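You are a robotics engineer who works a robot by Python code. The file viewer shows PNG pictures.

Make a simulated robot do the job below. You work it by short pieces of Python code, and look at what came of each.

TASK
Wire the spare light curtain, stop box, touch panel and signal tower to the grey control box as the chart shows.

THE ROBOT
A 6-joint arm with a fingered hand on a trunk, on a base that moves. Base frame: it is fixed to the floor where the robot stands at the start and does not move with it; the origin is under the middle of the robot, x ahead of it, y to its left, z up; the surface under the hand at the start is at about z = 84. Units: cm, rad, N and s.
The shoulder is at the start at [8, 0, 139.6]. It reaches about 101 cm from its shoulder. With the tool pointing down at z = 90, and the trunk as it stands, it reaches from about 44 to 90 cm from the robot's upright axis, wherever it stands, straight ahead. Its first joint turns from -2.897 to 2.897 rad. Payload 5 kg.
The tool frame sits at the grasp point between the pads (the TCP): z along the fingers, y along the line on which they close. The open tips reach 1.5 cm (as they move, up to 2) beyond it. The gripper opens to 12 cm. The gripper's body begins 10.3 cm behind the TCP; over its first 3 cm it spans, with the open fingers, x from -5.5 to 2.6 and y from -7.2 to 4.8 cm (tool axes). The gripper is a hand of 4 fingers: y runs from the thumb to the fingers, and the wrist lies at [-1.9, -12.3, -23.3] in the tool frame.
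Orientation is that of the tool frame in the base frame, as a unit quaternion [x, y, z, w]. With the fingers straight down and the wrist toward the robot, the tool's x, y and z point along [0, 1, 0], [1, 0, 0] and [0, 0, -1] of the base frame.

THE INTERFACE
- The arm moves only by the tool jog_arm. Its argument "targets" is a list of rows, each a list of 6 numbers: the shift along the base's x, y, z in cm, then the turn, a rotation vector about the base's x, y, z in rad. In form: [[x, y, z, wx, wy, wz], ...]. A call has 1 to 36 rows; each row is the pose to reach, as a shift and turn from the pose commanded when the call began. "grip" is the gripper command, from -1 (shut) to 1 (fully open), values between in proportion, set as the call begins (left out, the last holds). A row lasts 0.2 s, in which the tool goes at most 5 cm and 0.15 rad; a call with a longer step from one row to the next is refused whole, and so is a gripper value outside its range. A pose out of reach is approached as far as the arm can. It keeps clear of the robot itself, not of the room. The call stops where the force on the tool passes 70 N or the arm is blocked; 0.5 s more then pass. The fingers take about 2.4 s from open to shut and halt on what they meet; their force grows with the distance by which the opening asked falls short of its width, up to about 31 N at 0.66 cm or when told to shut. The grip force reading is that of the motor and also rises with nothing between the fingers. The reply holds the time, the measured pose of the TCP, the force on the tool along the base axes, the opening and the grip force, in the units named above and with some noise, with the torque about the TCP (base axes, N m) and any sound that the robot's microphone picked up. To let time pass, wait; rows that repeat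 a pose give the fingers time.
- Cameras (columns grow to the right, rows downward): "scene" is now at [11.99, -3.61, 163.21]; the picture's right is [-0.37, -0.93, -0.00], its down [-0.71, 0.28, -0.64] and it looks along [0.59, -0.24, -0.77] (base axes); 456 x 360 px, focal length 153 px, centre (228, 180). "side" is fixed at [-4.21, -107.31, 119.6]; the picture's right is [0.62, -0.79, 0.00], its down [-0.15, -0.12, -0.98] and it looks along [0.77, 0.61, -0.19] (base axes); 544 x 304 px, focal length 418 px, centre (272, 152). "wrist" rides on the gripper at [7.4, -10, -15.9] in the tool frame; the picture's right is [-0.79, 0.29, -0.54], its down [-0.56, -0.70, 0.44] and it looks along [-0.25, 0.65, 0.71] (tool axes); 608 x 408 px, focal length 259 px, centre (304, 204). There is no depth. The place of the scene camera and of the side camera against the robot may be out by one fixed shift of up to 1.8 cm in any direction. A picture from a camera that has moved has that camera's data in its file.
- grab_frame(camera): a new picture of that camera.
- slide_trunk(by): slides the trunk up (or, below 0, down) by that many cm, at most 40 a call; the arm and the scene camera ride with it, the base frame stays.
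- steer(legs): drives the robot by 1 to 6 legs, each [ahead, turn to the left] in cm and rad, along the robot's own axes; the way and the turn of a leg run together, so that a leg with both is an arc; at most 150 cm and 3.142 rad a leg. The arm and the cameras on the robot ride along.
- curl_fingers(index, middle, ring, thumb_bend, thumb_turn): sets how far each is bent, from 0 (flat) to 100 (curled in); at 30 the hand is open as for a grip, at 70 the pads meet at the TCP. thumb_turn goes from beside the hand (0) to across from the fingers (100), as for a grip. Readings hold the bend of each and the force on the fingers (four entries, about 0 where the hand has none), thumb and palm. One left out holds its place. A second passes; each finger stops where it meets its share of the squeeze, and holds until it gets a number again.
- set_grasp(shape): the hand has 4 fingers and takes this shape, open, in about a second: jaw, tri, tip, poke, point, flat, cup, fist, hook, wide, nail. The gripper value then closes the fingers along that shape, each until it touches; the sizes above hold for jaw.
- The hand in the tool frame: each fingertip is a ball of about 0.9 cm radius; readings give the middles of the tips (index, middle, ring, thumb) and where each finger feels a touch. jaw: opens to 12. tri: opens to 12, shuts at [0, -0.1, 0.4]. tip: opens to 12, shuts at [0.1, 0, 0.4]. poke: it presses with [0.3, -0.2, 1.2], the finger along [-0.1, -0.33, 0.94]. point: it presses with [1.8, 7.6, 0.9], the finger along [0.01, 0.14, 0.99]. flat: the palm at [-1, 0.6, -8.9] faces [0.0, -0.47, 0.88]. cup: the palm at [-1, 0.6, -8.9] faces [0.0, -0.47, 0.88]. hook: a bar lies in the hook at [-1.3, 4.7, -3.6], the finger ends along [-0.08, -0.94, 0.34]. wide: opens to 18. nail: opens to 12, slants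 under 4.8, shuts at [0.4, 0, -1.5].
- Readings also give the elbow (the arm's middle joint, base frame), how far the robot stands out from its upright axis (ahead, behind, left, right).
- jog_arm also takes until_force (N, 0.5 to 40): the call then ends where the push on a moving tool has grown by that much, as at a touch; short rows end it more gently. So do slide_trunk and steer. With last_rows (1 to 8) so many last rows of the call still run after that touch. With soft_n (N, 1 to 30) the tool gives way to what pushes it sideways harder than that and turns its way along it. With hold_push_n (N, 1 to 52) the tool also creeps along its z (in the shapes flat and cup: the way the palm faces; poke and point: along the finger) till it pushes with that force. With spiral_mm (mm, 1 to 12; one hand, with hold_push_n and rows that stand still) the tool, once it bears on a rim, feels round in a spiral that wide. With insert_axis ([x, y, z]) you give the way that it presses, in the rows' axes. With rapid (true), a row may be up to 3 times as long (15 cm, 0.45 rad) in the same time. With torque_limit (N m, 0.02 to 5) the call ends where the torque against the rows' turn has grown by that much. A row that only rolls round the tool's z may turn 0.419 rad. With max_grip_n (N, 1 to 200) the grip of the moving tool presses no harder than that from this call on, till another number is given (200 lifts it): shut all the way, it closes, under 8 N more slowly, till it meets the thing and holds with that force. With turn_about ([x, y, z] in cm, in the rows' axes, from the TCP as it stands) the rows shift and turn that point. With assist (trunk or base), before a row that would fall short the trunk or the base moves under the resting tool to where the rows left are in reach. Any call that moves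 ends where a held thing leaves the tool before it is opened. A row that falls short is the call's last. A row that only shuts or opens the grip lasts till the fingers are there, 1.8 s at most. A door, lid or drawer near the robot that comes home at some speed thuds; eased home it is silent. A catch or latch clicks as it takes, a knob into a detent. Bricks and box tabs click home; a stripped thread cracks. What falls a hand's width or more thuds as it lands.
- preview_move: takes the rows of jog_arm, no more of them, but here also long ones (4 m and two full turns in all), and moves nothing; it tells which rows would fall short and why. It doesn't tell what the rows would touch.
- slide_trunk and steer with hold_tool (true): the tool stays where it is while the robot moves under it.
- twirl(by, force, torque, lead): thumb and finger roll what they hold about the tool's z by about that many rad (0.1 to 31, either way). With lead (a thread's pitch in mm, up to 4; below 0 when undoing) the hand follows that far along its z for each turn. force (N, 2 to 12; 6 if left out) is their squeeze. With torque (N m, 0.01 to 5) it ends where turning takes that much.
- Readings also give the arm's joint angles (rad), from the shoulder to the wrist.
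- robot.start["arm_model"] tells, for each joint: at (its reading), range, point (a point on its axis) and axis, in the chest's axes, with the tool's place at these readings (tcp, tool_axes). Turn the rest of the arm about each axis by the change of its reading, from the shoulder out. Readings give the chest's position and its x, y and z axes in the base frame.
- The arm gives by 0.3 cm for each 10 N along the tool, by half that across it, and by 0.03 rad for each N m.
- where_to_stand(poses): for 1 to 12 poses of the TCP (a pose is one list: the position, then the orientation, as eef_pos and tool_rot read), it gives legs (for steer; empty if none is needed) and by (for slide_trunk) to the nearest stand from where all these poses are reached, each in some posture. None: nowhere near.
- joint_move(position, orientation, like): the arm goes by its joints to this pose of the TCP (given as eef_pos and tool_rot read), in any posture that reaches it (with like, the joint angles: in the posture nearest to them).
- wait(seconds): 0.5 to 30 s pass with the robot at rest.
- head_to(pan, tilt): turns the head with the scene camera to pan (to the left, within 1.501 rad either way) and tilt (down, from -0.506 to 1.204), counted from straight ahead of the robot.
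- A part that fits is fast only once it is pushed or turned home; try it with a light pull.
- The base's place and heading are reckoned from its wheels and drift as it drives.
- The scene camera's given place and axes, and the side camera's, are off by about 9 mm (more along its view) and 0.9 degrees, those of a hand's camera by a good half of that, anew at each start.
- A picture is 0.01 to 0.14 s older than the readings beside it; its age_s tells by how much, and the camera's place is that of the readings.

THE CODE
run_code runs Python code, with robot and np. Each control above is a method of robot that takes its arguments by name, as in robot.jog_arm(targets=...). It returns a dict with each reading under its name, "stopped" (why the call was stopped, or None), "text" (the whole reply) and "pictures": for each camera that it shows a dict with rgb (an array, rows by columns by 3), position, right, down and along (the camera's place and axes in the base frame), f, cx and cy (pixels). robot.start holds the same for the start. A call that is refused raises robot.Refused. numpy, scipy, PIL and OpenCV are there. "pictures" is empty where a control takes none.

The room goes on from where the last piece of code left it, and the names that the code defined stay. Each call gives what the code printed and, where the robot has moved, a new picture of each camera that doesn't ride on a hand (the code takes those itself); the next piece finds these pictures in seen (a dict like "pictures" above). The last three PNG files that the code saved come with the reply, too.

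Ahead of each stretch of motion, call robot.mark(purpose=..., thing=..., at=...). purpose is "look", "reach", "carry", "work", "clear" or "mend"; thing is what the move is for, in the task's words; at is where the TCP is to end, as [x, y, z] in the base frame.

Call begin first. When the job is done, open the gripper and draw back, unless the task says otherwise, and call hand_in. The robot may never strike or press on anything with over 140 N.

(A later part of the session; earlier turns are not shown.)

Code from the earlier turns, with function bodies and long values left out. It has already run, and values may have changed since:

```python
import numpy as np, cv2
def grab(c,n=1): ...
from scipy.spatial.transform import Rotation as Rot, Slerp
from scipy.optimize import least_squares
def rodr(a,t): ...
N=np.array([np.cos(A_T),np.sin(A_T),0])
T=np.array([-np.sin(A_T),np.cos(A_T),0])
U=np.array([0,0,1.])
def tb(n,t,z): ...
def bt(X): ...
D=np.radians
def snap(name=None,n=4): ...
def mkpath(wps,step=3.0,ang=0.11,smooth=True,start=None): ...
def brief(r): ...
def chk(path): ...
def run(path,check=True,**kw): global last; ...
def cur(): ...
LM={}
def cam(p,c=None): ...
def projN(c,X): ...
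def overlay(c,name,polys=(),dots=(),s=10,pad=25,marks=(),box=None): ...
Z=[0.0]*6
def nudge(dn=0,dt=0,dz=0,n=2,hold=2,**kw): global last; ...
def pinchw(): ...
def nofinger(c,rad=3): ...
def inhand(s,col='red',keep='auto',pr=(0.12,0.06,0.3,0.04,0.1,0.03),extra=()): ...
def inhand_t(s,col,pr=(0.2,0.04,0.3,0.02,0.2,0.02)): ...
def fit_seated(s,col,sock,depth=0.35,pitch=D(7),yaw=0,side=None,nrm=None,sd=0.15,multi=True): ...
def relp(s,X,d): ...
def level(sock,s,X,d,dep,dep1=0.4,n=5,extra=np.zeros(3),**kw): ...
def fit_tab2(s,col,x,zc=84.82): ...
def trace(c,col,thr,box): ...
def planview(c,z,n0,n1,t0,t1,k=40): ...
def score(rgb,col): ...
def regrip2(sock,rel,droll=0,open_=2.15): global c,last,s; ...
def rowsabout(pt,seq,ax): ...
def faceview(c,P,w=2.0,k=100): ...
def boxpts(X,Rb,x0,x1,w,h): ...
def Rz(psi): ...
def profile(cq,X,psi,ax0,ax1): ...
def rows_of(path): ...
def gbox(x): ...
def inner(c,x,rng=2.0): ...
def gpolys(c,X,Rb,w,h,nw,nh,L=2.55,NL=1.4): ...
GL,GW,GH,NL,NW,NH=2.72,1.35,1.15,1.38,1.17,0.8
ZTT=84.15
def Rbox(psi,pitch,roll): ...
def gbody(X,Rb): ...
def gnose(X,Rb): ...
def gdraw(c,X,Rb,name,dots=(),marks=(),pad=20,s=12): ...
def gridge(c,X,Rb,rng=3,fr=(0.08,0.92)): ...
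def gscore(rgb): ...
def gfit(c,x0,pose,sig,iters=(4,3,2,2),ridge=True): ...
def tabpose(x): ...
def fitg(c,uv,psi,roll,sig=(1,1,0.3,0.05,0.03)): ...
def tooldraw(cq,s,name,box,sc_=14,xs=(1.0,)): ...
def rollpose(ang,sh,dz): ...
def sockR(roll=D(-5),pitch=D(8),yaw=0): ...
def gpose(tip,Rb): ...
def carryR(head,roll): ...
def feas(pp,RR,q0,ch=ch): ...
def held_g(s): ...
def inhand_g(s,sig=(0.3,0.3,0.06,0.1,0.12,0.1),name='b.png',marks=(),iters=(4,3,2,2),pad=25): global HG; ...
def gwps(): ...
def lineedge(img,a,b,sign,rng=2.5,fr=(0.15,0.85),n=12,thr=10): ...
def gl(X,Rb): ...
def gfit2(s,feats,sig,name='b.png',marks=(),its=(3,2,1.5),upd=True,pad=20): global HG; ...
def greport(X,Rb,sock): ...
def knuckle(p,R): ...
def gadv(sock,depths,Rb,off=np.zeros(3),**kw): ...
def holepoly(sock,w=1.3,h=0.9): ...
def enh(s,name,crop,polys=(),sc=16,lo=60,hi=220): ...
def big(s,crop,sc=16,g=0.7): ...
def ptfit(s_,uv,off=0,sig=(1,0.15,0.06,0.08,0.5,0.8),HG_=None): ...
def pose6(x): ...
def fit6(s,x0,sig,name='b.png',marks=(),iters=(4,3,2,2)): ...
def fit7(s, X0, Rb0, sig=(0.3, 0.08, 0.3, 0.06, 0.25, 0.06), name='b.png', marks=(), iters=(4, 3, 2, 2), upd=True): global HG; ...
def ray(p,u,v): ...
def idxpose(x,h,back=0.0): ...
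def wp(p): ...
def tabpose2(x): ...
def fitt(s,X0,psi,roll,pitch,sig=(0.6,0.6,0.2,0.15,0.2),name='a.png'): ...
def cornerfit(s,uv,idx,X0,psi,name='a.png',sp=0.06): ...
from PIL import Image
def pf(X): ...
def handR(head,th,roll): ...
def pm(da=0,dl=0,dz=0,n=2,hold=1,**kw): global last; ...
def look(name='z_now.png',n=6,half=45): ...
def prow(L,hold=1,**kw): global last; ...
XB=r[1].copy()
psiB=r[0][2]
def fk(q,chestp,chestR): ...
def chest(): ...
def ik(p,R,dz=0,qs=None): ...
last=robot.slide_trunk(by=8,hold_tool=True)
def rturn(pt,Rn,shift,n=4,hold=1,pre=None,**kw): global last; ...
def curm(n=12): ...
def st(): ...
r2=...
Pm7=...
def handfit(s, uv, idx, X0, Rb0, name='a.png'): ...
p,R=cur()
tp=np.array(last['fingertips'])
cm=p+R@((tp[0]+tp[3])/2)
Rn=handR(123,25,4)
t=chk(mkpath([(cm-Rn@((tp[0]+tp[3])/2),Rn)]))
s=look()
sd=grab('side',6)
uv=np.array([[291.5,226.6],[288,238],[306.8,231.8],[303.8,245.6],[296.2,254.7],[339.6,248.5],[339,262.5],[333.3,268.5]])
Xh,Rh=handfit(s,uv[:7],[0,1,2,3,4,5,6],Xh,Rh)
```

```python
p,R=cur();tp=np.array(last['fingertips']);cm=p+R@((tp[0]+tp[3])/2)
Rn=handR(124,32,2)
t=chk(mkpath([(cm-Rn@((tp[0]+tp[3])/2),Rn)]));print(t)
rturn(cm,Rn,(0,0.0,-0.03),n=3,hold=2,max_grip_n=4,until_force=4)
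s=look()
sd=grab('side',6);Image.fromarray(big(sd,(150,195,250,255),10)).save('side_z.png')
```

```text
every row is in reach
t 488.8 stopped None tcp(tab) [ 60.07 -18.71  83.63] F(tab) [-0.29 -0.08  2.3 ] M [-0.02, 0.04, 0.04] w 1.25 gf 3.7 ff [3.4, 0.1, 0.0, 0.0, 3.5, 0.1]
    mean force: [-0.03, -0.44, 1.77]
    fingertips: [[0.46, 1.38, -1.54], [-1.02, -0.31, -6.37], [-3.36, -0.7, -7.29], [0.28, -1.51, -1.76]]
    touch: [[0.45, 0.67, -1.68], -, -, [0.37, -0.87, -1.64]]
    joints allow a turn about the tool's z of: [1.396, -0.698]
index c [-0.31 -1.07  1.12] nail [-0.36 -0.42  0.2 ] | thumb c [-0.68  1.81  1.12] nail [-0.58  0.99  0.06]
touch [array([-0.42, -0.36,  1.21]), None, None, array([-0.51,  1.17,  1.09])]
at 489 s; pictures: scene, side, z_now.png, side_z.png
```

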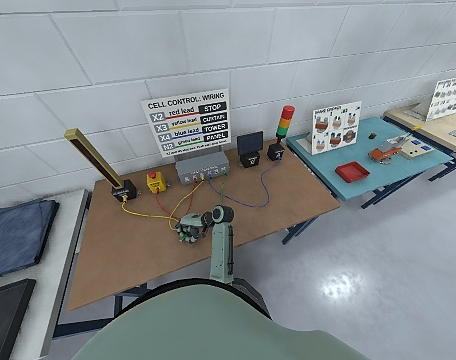

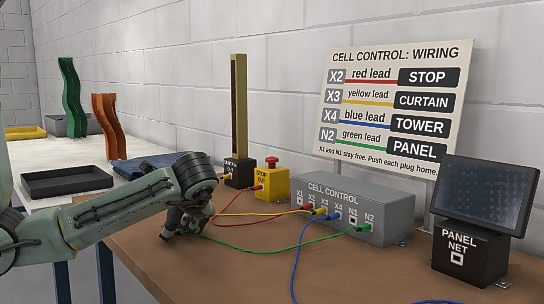

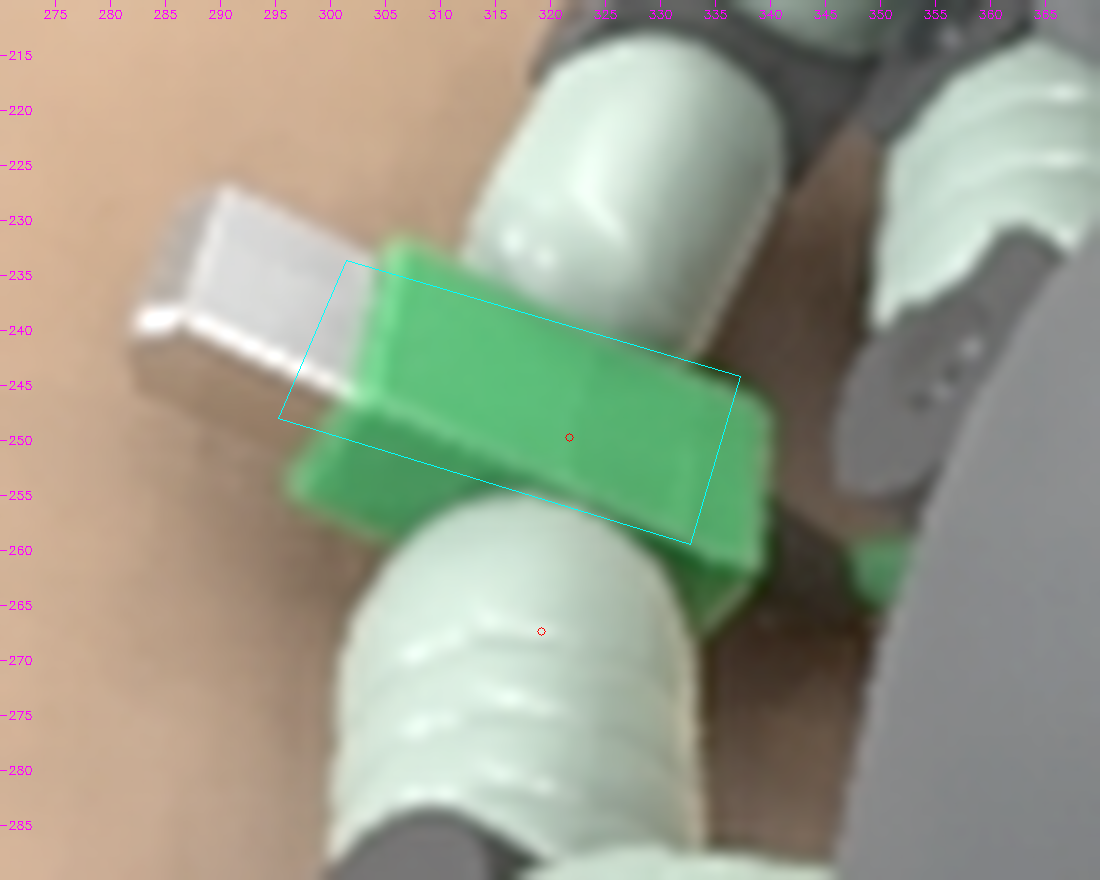

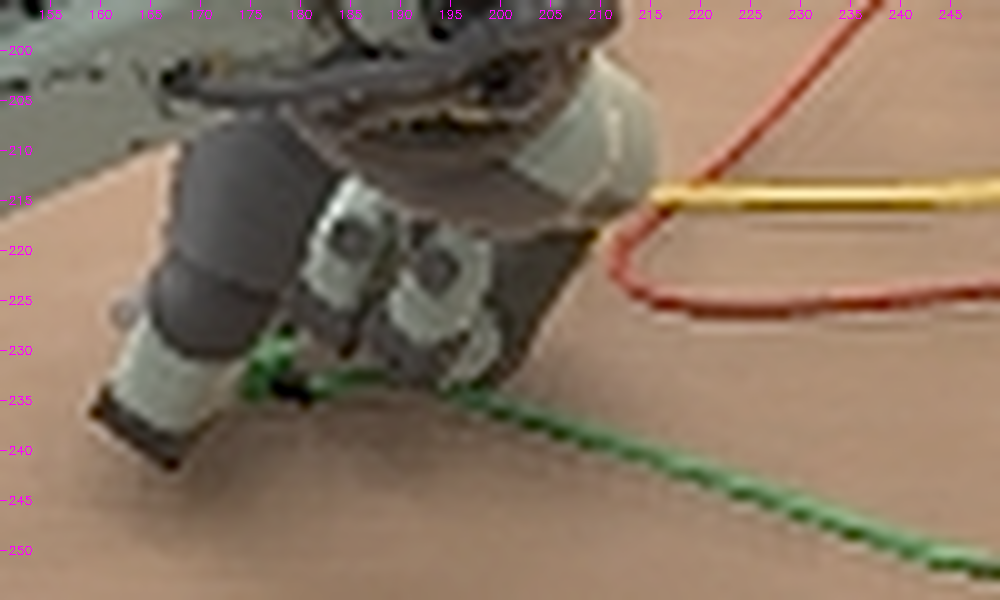

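```python
uv=np.array([[290.7,226.8],[286.7,238.7],[306,231.6],[302.6,246.2],[296.3,255],[339.9,246.8],[339,261.3],[333.5,268]])
Xh,Rh=handfit(s,uv[:7],[0,1,2,3,4,5,6],Xh,Rh)
HG={'c':s['R'].T@(Xh-s['tcp']),'R':s['R'].T@Rh@np.diag([1,-1,-1])}
pg,Rg=gpose(LM['panel']-3.0*N,sockR(0,0))
print(bt(pg),bt(Rg[:,0]),bt(Rg[:,1]),bt(Rg[:,2]))
for d in (3,0,-1.5):
    a,b=gpose(LM['panel']-d*N,sockR(0,0));q,c=ik(a,b,0,np.array([0.55,0.65,0,1.1,-0.5,-1.2,1.2]));print(d,q.round(2),c,'cam',bt(a+b@np.array([7.4,-10,-15.9])),'wrist',bt(a+b@np.array([-1.9,-12.3,-23.3])))
print(last['joint angles'], bt(LM['panel']))
```

```text
[ 60.21 -19.03  85.32] head 129.3 nose-up 22.2 roll 4.1 [-0.7  0.2 -0.1  0.4  0.1  0.   0.5 -0.5  0.  -0.6  0.2  0.2 -0.   0.3  0.1]
 tips in plug [array([-0.18, -1.44,  0.18]), array([-0.18,  1.46, -0.04])] lowest corner h 0.08
 in tool [ 0.53 -0.08 -1.55] [ 8.44 -9.92 -3.49]
[ 85.77 -69.11  86.53] [ 0.98 -0.05  0.18] [-0.07 -0.99  0.14] [ 0.17 -0.15 -0.97]
3 [ 0.5   0.63  0.    1.15 -0.66 -1.32  1.24] 3.8597437632282054e-27 cam [ 91.12 -57.18 101.91] wrist [ 80.91 -53.35 107.16]
0 [ 0.48  0.72  0.    0.99 -0.69 -1.28  1.3 ] 2.2051119205735682e-24 cam [ 94.12 -57.18 101.91] wrist [ 83.91 -53.35 107.16]
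-1.5 [ 0.47  0.77  0.    0.9  -0.7  -1.25  1.34] 2.871572839825089e-21 cam [ 95.62 -57.18 101.91] wrist [ 85.41 -53.35 107.16]
[0.389, -0.091, 0.0, 2.028, 0.881, -1.791, -0.49] [ 91.78 -68.83  88.12]
at 489 s; pictures: a.png
```

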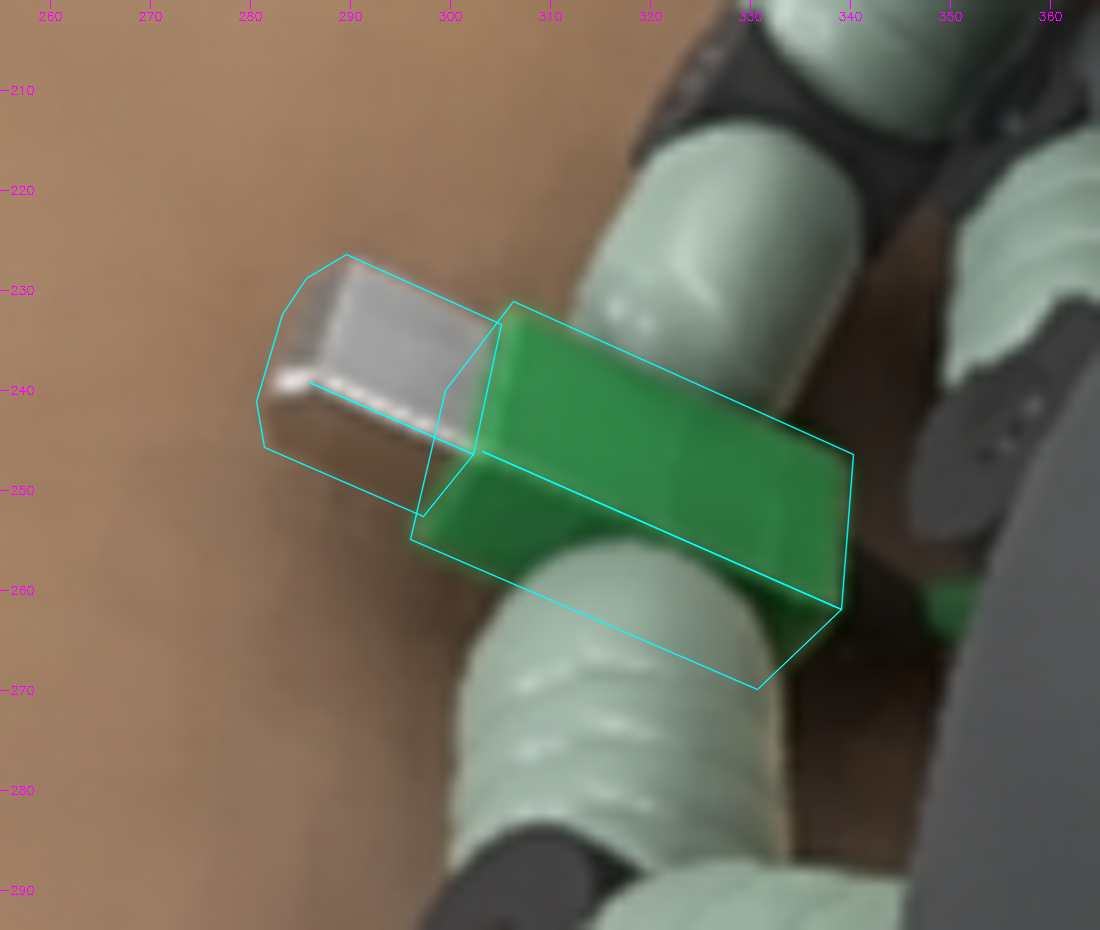

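```python
def plugR(head,up=0): return rodr(U,D(head))@sockR(0,D(-up))
p,R=cur()
W=[(p+1.8*U,R),
   gpose(tb(60.5,-23.5,0)+U*92.0,plugR(105,10)),
   gpose(tb(66,-41,0)+U*95.0,plugR(62,3)),
   gpose(tb(76,-60,0)+U*93.0,plugR(20,0))]
path=mkpath(W,step=2.6,ang=0.10);print(len(path),chk(path))
robot.mark(purpose="carry",thing="green lead's plug for the touch panel",at=[float(a) for a in gpose(LM['panel'],sockR(0,0))[0]])
last=robot.jog_arm(targets=[Z],grip=-1,max_grip_n=13);brief(last)
run(path,max_grip_n=13)
s=snap('w_now.png',6)
```

```text
25 every row is in reach
t 489.5 stopped None tcp(tab) [ 60.06 -18.7   83.61] F(tab) [-0.4   0.72 -0.3 ] M [-0.02, -0.07, -0.01] w 1.19 gf 12.9 ff [9.8, 0.0, 0.0, 0.1, 10.1, 0.0]
    mean force: [-0.02, 0.09, 1.06]
    fingertips: [[0.48, 1.41, -1.62], [-1.16, -0.25, -6.78], [-3.35, -0.5, -7.65], [0.26, -1.54, -1.78]]
    touch: [[0.49, 0.68, -1.71], -, -, [0.3, -0.74, -1.63]]
    joints allow a turn about the tool's z of: [1.396, -0.698]
t 495.1 stopped None tcp(tab) [ 73.39 -61.31  91.3 ] F(tab) [-0.02 -0.32 -2.  ] M [0.0, 0.0, 0.02] w 1.16 gf 13.7 ff [10.1, 0.0, 0.0, 0.0, 10.1, 0.1]
    fingertips: [[0.48, 1.41, -1.62], [-1.15, -0.25, -6.91], [-3.27, -0.44, -7.72], [0.26, -1.54, -1.78]]
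    touch: [[0.37, 0.84, -1.63], -, -, [0.26, -0.78, -1.63]]
    joints allow a turn about the tool's z of: [1.047, -2.443]
at 495 s; pictures: scene, side, w_now.png
```

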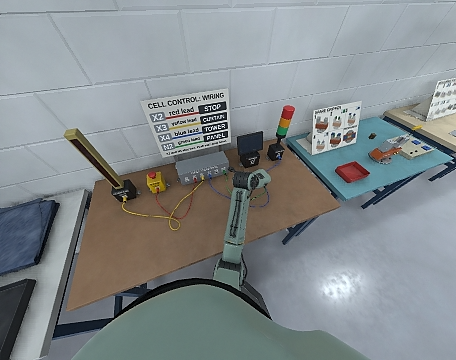

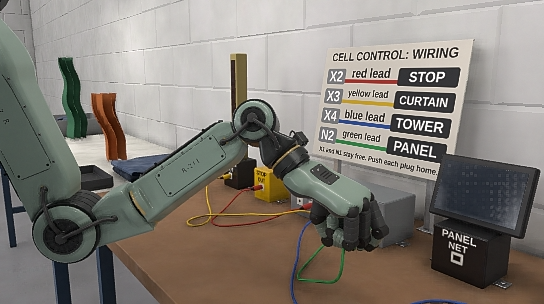

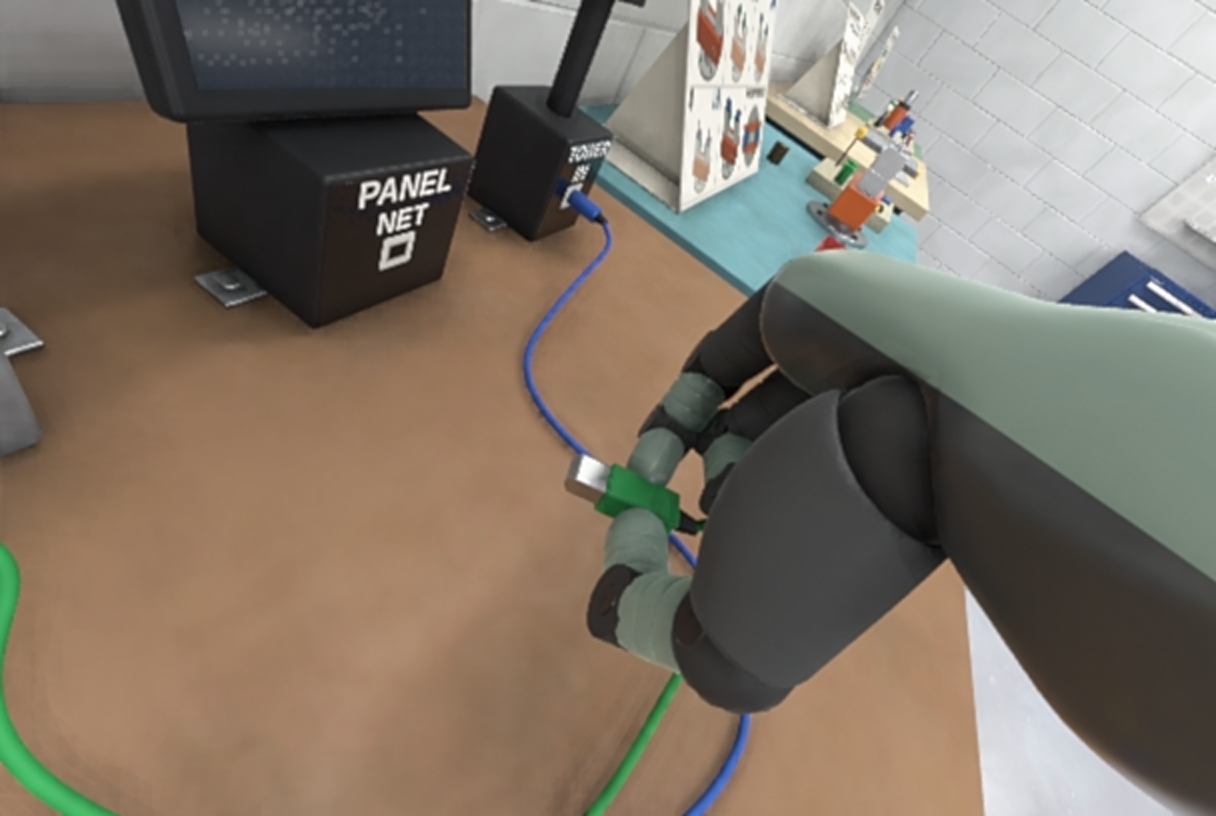

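```python
sA=s;c=cam(s)
overlay(c,'a.png',[projN(c,holepoly('panel'))] if np.array(holepoly('panel')).shape[-1]==3 else holepoly('panel'),(),pad=18,s=14)
Image.fromarray(big(s,(275,215,365,285),12)).save('z_now.png')
```

```text
at 495 s; pictures: a.png, z_now.png
```

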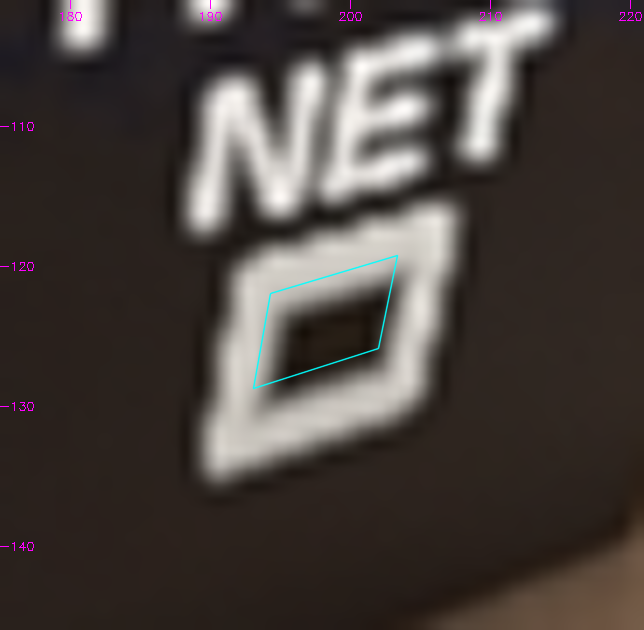

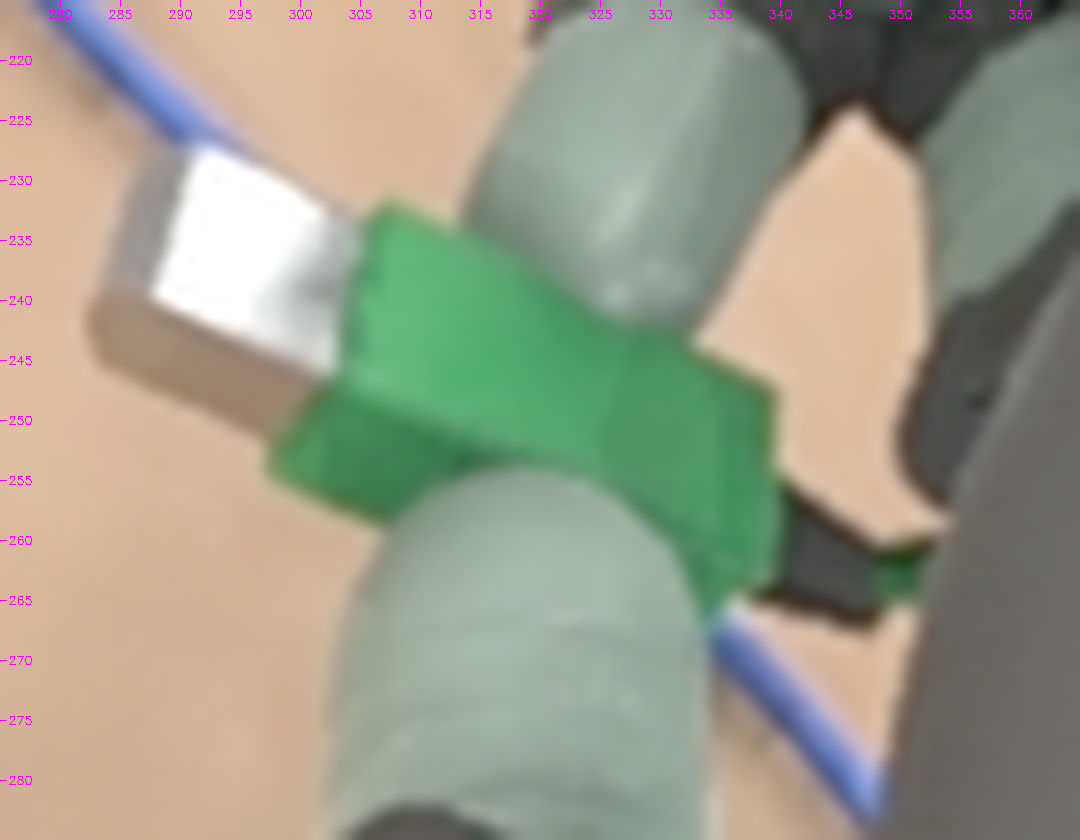

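```python
uv=np.array([[291.3,227.2],[287.7,239.3],[307,231.8],[303.4,246.6],[297.3,254.5],[339.8,247.4],[339,262]])
Xh,Rh=handfit(s,uv[:7],[0,1,2,3,4,5,6],*[ (lambda a,b:(a,b@np.diag([1,-1,-1])))(*held_g(s)) ][0],name=None)
HG={'c':s['R'].T@(Xh-s['tcp']),'R':s['R'].T@Rh@np.diag([1,-1,-1])}
W=[gpose(LM['panel']-7*N+1.2*U+1.2*T,plugR(4,0)),gpose(LM['panel']-3.5*N+0.1*U,plugR(0,0)),gpose(LM['panel']-1.5*N,plugR(0,0))]
path=mkpath(W,step=2.2,ang=0.09);print(len(path),chk(path))
run(path+[path[-1]],max_grip_n=20)
s=snap('w_now.png',6)
c=cam(s);X,Rb=held_g(s)
gdraw(c,X,Rb,'a.png',marks=list(projN(c,holepoly('panel'))),pad=22,s=11)
```

```text
[ 73.34 -60.92  92.81] head 20.8 nose-up 1.8 roll -1.1 [-0.4 -0.2 -0.1  0.2 -0.1  0.1  0.6 -0.3 -0.5 -0.   0.4  0.1  0.1  0.3  0.4]
 tips in plug [array([-0.14, -1.43,  0.28]), array([-0.13,  1.52,  0.05])] lowest corner h 8.03
 in tool [ 0.49 -0.05 -1.51] [ 7.28 -7.83 -4.36]
10 every row is in reach
t 497.6 stopped None tcp(tab) [ 87.4  -68.9   86.42] F(tab) [0.24 0.27 0.3 ] M [-0.03, -0.03, 0.02] w 0.95 gf 20.2 ff [16.7, 0.1, 0.1, 0.0, 16.9, 0.1]
    fingertips: [[0.5, 1.3, -1.46], [-1.09, -0.2, -6.95], [-3.27, -0.44, -7.72], [0.19, -1.33, -1.71]]
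    touch: [[0.5, 0.8, -1.56], -, -, [0.32, -0.73, -1.59]]
    joints allow a turn about the tool's z of: [0.524, -2.269]
at 498 s; pictures: scene, side, w_now.png, a.png
```

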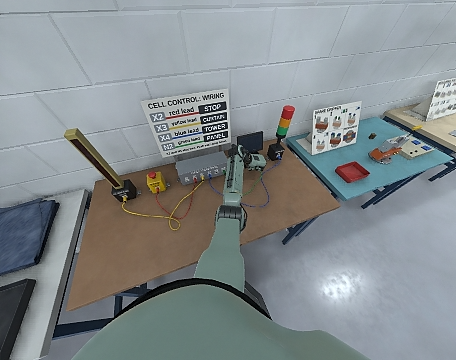

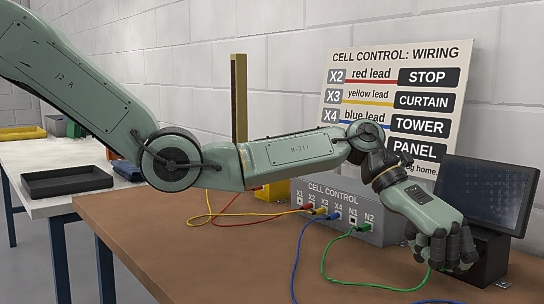

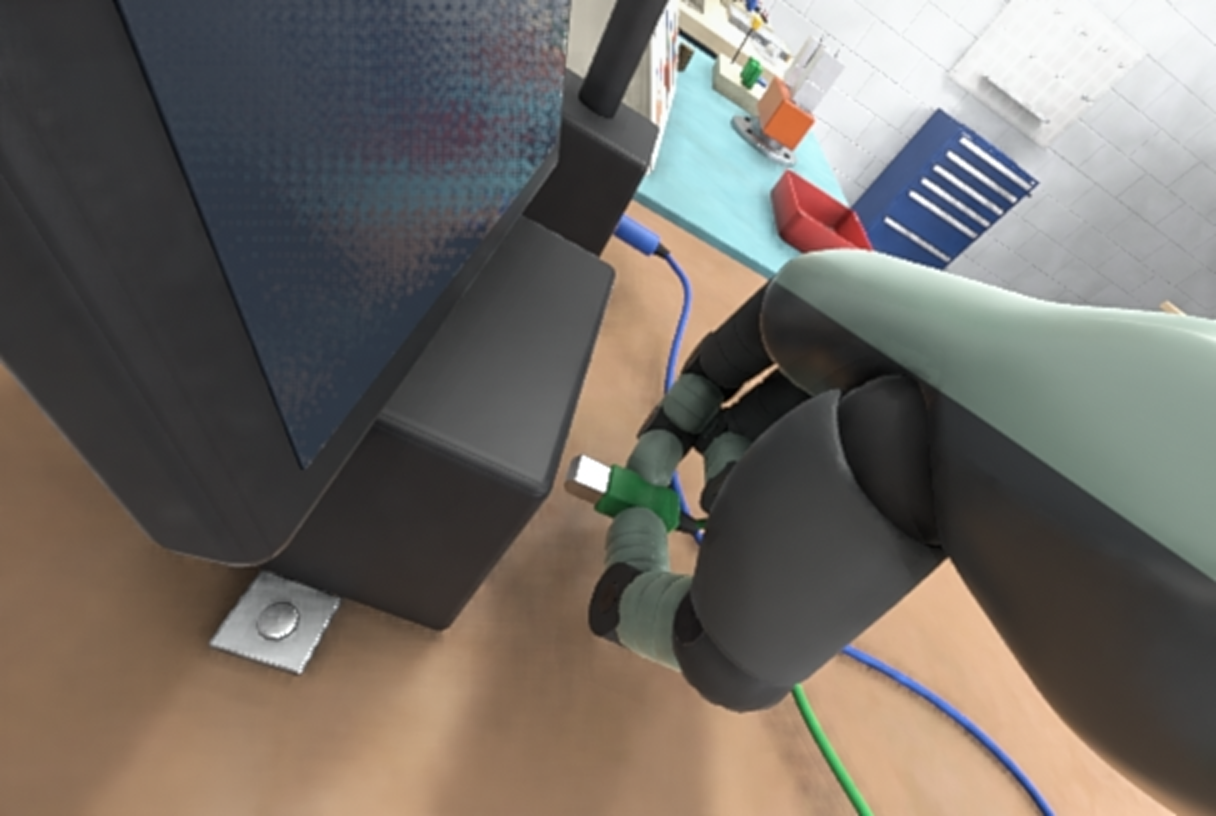

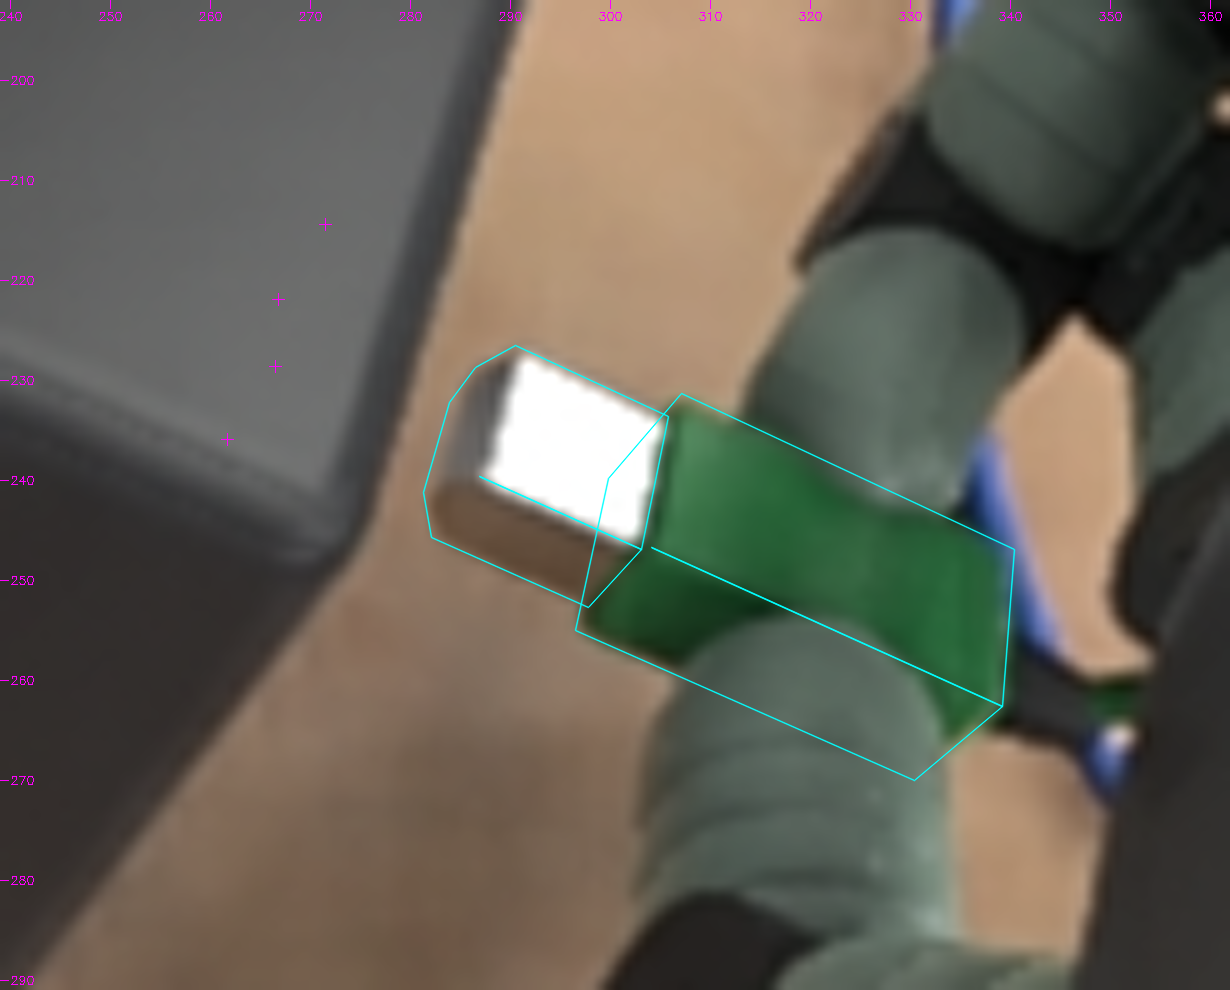

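```python
def rayof(c,u):
    d=c['along']+(u[0]-c['cx'])/c['f']*c['right']+(u[1]-c['cy'])/c['f']*c['down'];return c['position'],d/np.linalg.norm(d)
sB=s;c=cam(s);cA=cam(sA)
for u,y in (((319,218),3.2),((329,203),4.5),((339,190),5.3),((344,180),5.6),((360,162),5.5),((381,145),5.0),((395,129),4.0),((295,305),-4.2),((303,283),-3.0)):
    o,d=rayof(c,u);ot=s['R'].T@(o-s['tcp']);dt=s['R'].T@d;k=(y-ot[1])/dt[1];P=o+k*d
    print(u,'tool',ot+k*dt,'rel sock at home',bt(P-LM['panel'])+[2.88,0,0])
Image.fromarray(big(sA,(145,70,250,170),10,g=0.45)).save('a.png')
Image.fromarray(big(s,(205,120,325,325),5,g=0.45)).save('b.png')
```

```text
(319, 218) tool [ 0.91  3.2  -0.71] rel sock at home [-0.94 -3.23 -0.36]
(329, 203) tool [ 0.84  4.5  -1.46] rel sock at home [-1.23 -4.41  0.52]
(339, 190) tool [ 0.86  5.3  -2.52] rel sock at home [-1.42 -5.06  1.66]
(344, 180) tool [ 1.15  5.6  -3.39] rel sock at home [-1.27 -5.26  2.6 ]
(360, 162) tool [ 1.52  5.5  -5.61] rel sock at home [-1.2  -4.88  4.82]
(381, 145) tool [ 1.71  5.   -7.87] rel sock at home [-1.27 -4.1   7.  ]
(395, 129) tool [ 2.33  4.   -9.62] rel sock at home [-0.81 -2.91  8.69]
(295, 305) tool [ 0.9  -4.2  -1.38] rel sock at home [-0.43  4.18 -0.63]
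(303, 283) tool [ 1.11 -3.   -1.94] rel sock at home [-0.4   3.06  0.1 ]
at 498 s; pictures: a.png, b.png
```

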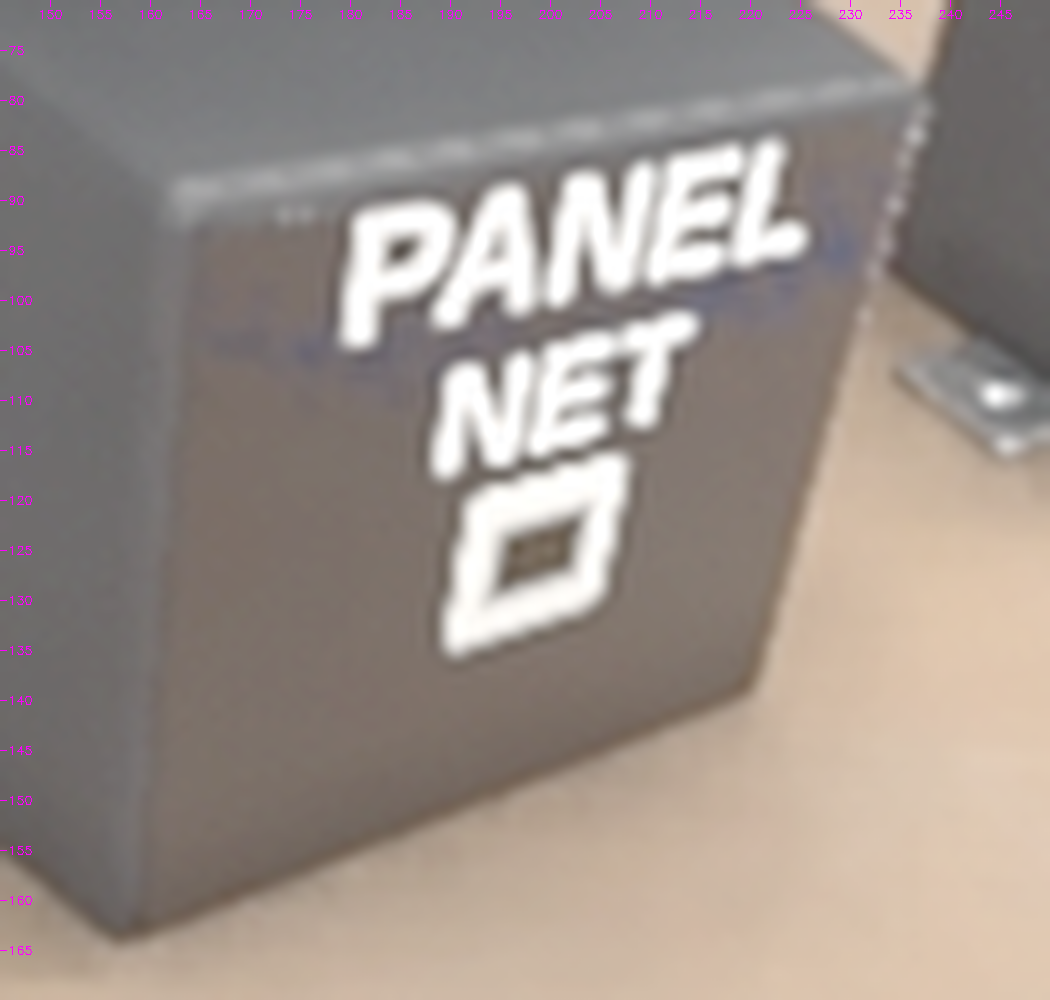

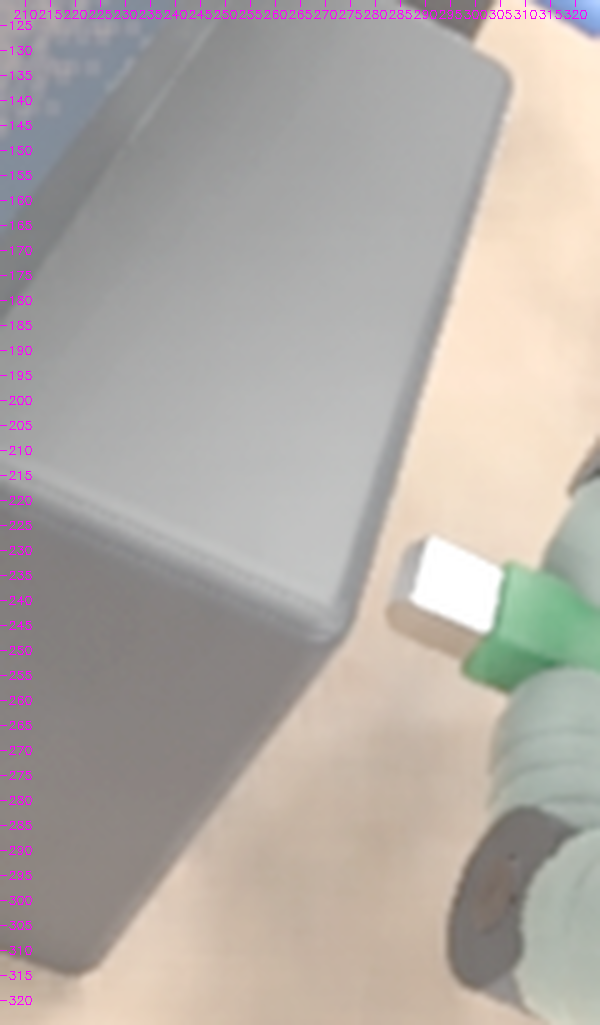

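```python
def onplane(c,u,n_,v):
    o,d=rayof(c,u);return bt(o+d*(v-o@n_)/(d@n_))
nf=bt(LM['panel'])[0]
for nm,u in (('TL',(162.6,89.5)),('TR',(237.3,79)),('BL',(157.3,164.3)),('BR',(220.5,139.3)),('frame TL',(191.6,119.2)),('frame TR',(207.7,115.2)),('frame BR',(205.2,130.6)),('frame BL',(189.2,135.6)),('hole',(198.8,125.1))):
    print(nm,onplane(cA,u,N,nf))
for zt in (93.0,93.2):
  for nm,u in (('TL',(273.3,247)),('TR',(308,133.5)),('edge mid',(289.8,195)),('left edge',(210,217))): print(zt,nm,onplane(c,u,U,zt))
print('BL',onplane(c,(222.5,315.5),U,ZTT),'left bottom',onplane(c,(172,303),U,ZTT))
print('A BL',onplane(cA,(157.3,164.3),U,ZTT),'BR',onplane(cA,(220.5,139.3),U,ZTT))
def tri(c1,u1,c2,u2):
    o1,d1=rayof(c1,u1);o2,d2=rayof(c2,u2);k=np.linalg.lstsq(np.c_[d1,-d2],o2-o1,rcond=None)[0];return bt(o1+k[0]*d1),bt(o2+k[1]*d2)
print(tri(cA,(162.6,89.5),c,(273.3,247)),tri(cA,(237.3,79),c,(308,133.5)),tri(cA,(157.3,164.3),c,(222.5,315.5)))
greport(*held_g(s),'panel');print(bt(s['tcp']),bt(np.array(last['eef_pos'])))
```

```text
TL [ 91.78 -63.86  93.02]
TR [ 91.78 -73.58  92.89]
BL [ 91.78 -63.94  84.33]
BR [ 91.78 -73.55  84.29]
frame TL [ 91.78 -67.71  89.04]
frame TR [ 91.78 -70.04  88.96]
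frame BR [ 91.78 -70.18  86.78]
frame BL [ 91.78 -67.78  86.85]
hole [ 91.78 -68.95  87.93]
93.0 TL [ 91.94 -63.8   93.  ]
93.0 TR [ 91.97 -73.54  93.  ]
93.0 edge mid [ 91.92 -67.09  93.  ]
93.0 left edge [ 94.67 -63.9   93.  ]
93.2 TL [ 91.99 -63.65  93.2 ]
93.2 TR [ 92.01 -73.16  93.2 ]
93.2 edge mid [ 91.97 -66.86  93.2 ]
93.2 left edge [ 94.65 -63.75  93.2 ]
BL [ 91.88 -63.92  84.15] left bottom [ 94.96 -63.61  84.15]
A BL [ 91.92 -64.07  84.15] BR [ 91.89 -73.71  84.15]
(array([ 91.9 , -63.96,  92.93]), array([ 91.92, -63.89,  92.88])) (array([ 91.93, -73.81,  92.77]), array([ 91.93, -73.84,  92.84])) (array([ 91.85, -64.  ,  84.25]), array([ 91.89, -63.9 ,  84.2 ]))
tip-sock [-1.34  0.13 -0.03] yaw 0.1 nose-down -0.2 roll -0.2
[ 87.42 -68.93  86.53] [ 87.4  -68.9   86.42]
at 498 s; pictures: none, as the robot has not moved
```

```python
robot.mark(purpose="work",thing="green lead's plug into the PANEL socket",at=[float(a) for a in gpose(LM['panel']+1.4*N,sockR(0,0))[0]])
n_start=bt(np.array(last['eef_pos']))[0]
rows=[[float(a) for a in tb(dn,-0.06,-0.05)]+[0,0,0] for dn in (0.45,0.85,1.1,1.3,1.5,1.7,1.9,2.1,2.3)]
last=robot.jog_arm(targets=rows,until_force=2.5,max_grip_n=22);brief(last)
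s=snap(None,6);greport(*held_g(s),'panel');c=cam(s);X,Rb=held_g(s);gdraw(c,X,Rb,'a.png',pad=22,s=11)
```

```text
t 499.8 stopped stopped in row 8: the force on the tool changed by as much as was asked; the commanded pose now lies on the row's line, as far along as the tool got tcp(tab) [ 89.11 -69.1   86.36] F(tab) [-0.57  0.57  0.1 ] M [0.02, 0.02, -0.01] w 0.92 gf 22.2 ff [19.2, 0.0, 0.0, 0.1, 19.0, 0.0]
    fingertips: [[0.7, 1.33, -1.55], [-1.09, -0.2, -6.95], [-3.27, -0.44, -7.72], [0.19, -1.33, -1.71]]
    touch: [[0.56, 0.84, -1.57], -, -, [0.29, -0.71, -1.61]]
    joints allow a turn about the tool's z of: [0.349, -2.269]
    stopped in row 8: the force on the tool changed by as much as was asked; the commanded pose now lies on the row's line, as far along as the tool got
tip-sock [ 0.53 -0.1   0.  ] yaw 0.1 nose-down -0.4 roll -0.2
at 500 s; pictures: scene, side, a.png
```

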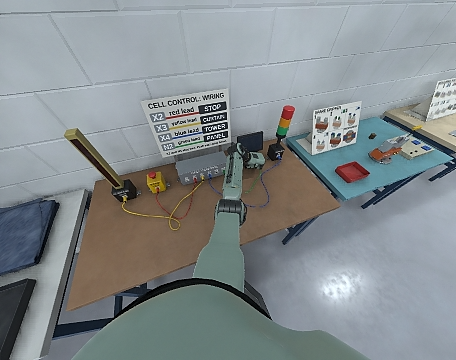

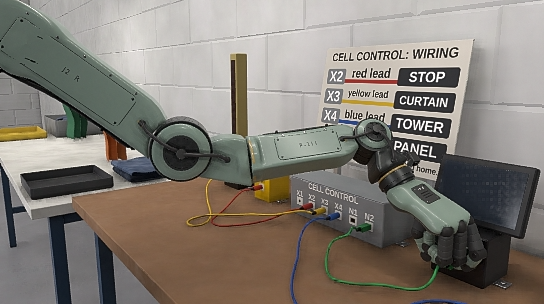

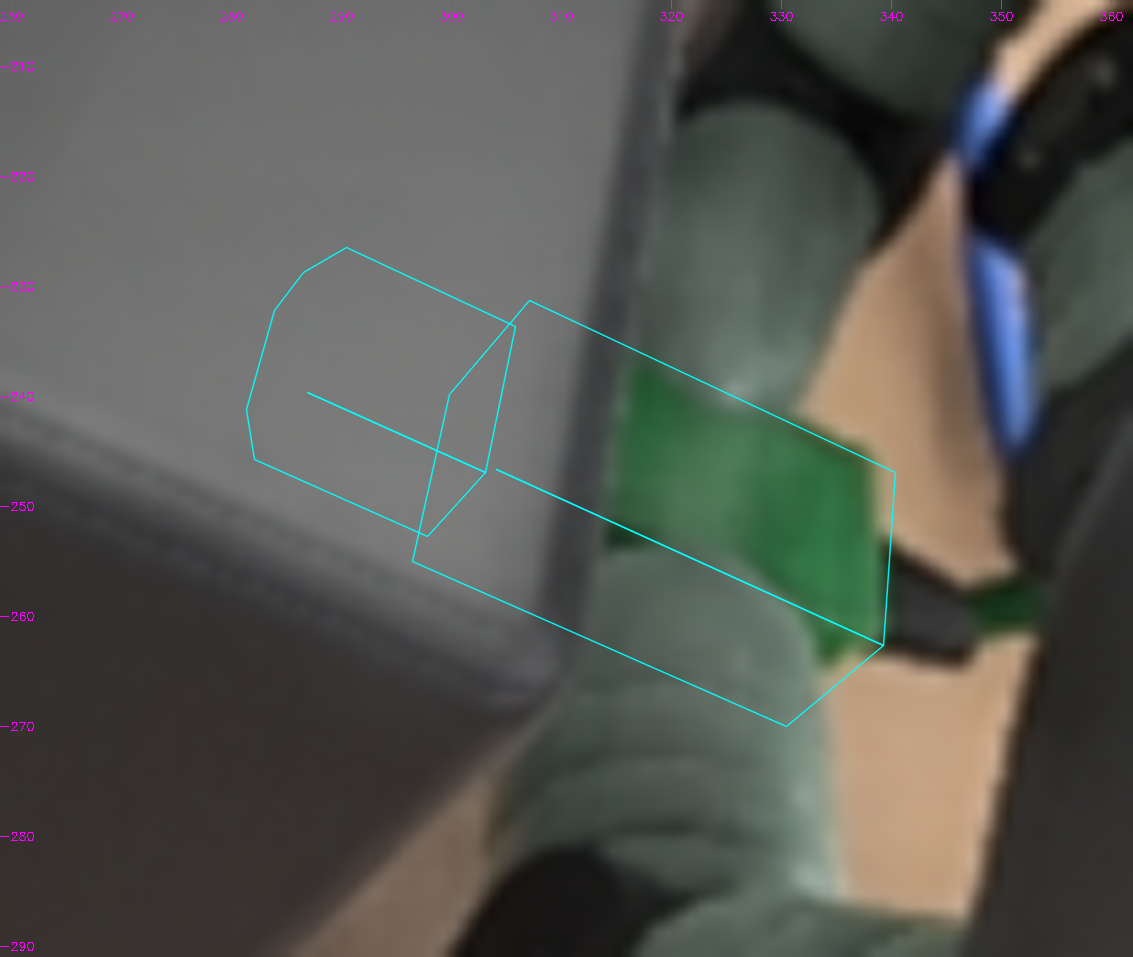

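```python
nudge(dn=0.7,n=5,hold=2,until_force=6,max_grip_n=22)
s=snap(None,6);greport(*held_g(s),'panel');c=cam(s);X,Rb=held_g(s);gdraw(c,X,Rb,'a.png',pad=22,s=11)
```

```text
t 501.7 stopped stopped in row 7: the force on the tool changed by as much as was asked; the commanded pose now lies on the row's line, as far along as the tool got tcp(tab) [ 89.57 -69.09  86.55] F(tab) [-3.24 -0.67 -0.3 ] M [-0.03, -0.03, 0.03] w 0.91 gf 21.7 ff [19.3, 0.0, 0.0, 0.0, 18.9, 0.1]
    mean force: [-6.78, 1.4, -0.1]
    fingertips: [[0.7, 1.33, -1.55], [-1.09, -0.2, -6.95], [-3.27, -0.44, -7.72], [0.19, -1.33, -1.71]]
    touch: [[0.64, 0.85, -1.59], -, -, [0.33, -0.63, -1.57]]
    joints allow a turn about the tool's z of: [0.349, -2.094]
    stopped in row 7: the force on the tool changed by as much as was asked; the commanded pose now lies on the row's line, as far along as the tool got
    meanF(tab) [-6.91 -0.41 -0.1 ]
tip-sock [ 1.01 -0.09  0.1 ] yaw 0.2 nose-down -0.3 roll -0.2
at 502 s; pictures: scene, side, a.png
```

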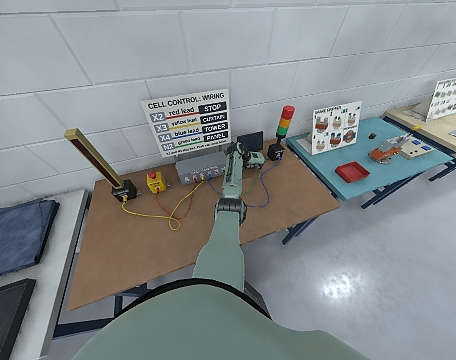

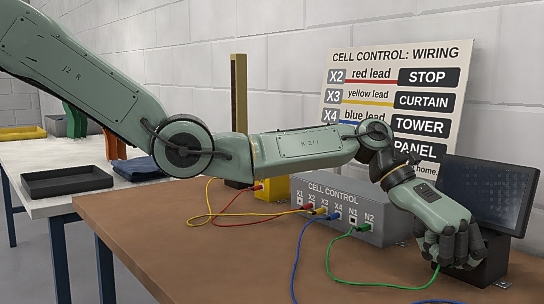

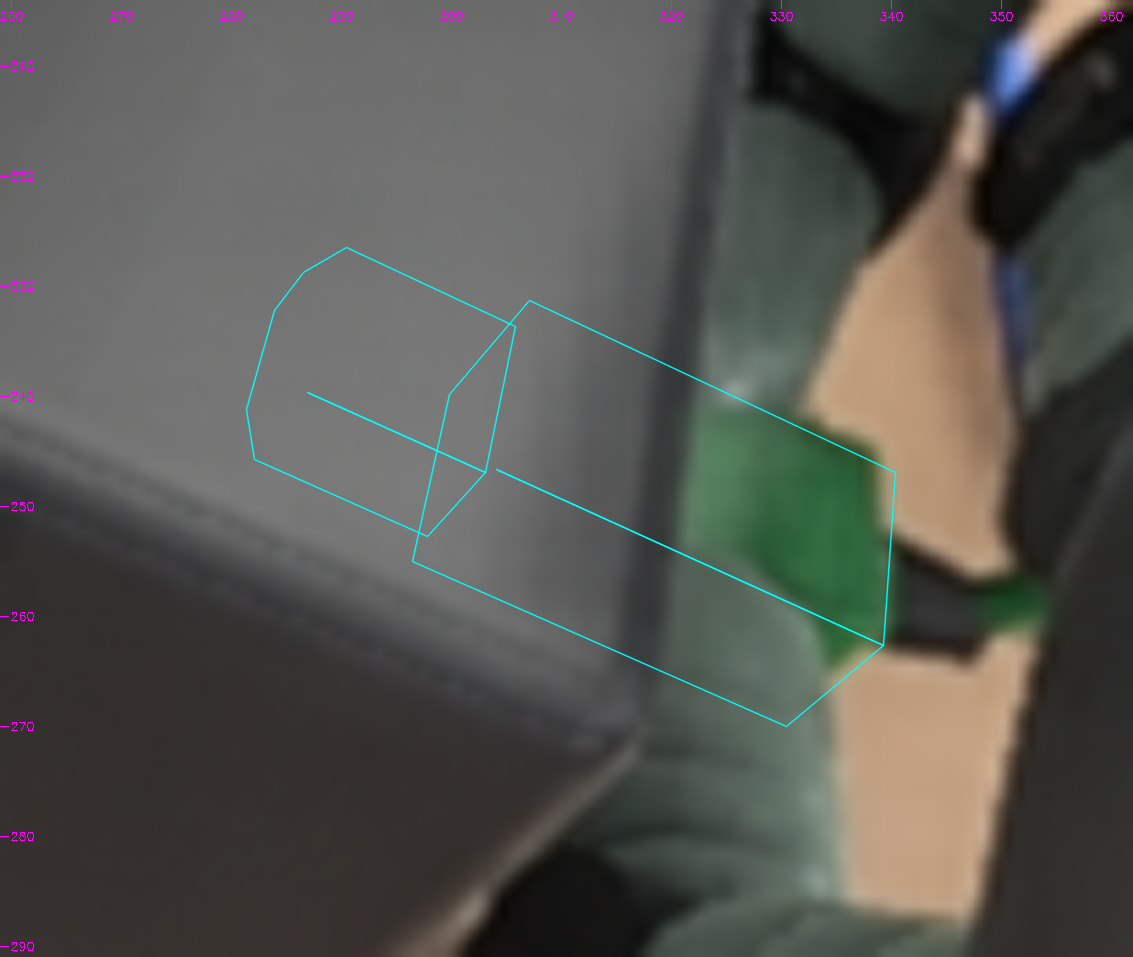

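```python
nudge(dn=1.1,n=7,hold=2,until_force=14,max_grip_n=25)
s=snap(None,6);greport(*held_g(s),'panel');c=cam(s);X,Rb=held_g(s);gdraw(c,X,Rb,'a.png',pad=22,s=11)
```

```text
t 503.6 stopped None tcp(tab) [ 90.28 -69.09  86.51] F(tab) [-12.52   3.04   1.4 ] M [-0.1, -0.24, 0.07] w 0.76 gf 24.8 ff [22.5, 0.0, 0.1, 0.0, 26.4, 0.0]
    mean force: [-13.07, 5.39, 1.35]
    fingertips: [[0.51, 1.27, -1.52], [-1.09, -0.2, -6.95], [-3.27, -0.44, -7.72], [-0.19, -1.48, -1.89]]
    touch: [[0.34, 0.71, -1.61], -, -, [-0.12, -0.7, -1.68]]
    joints allow a turn about the tool's z of: [0.175, -2.094]
    meanF(tab) [-14.02   1.8    1.35]
tip-sock [ 1.56 -0.12 -0.04] yaw -0.0 nose-down -0.6 roll -0.2
at 504 s; pictures: scene, side, a.png
```

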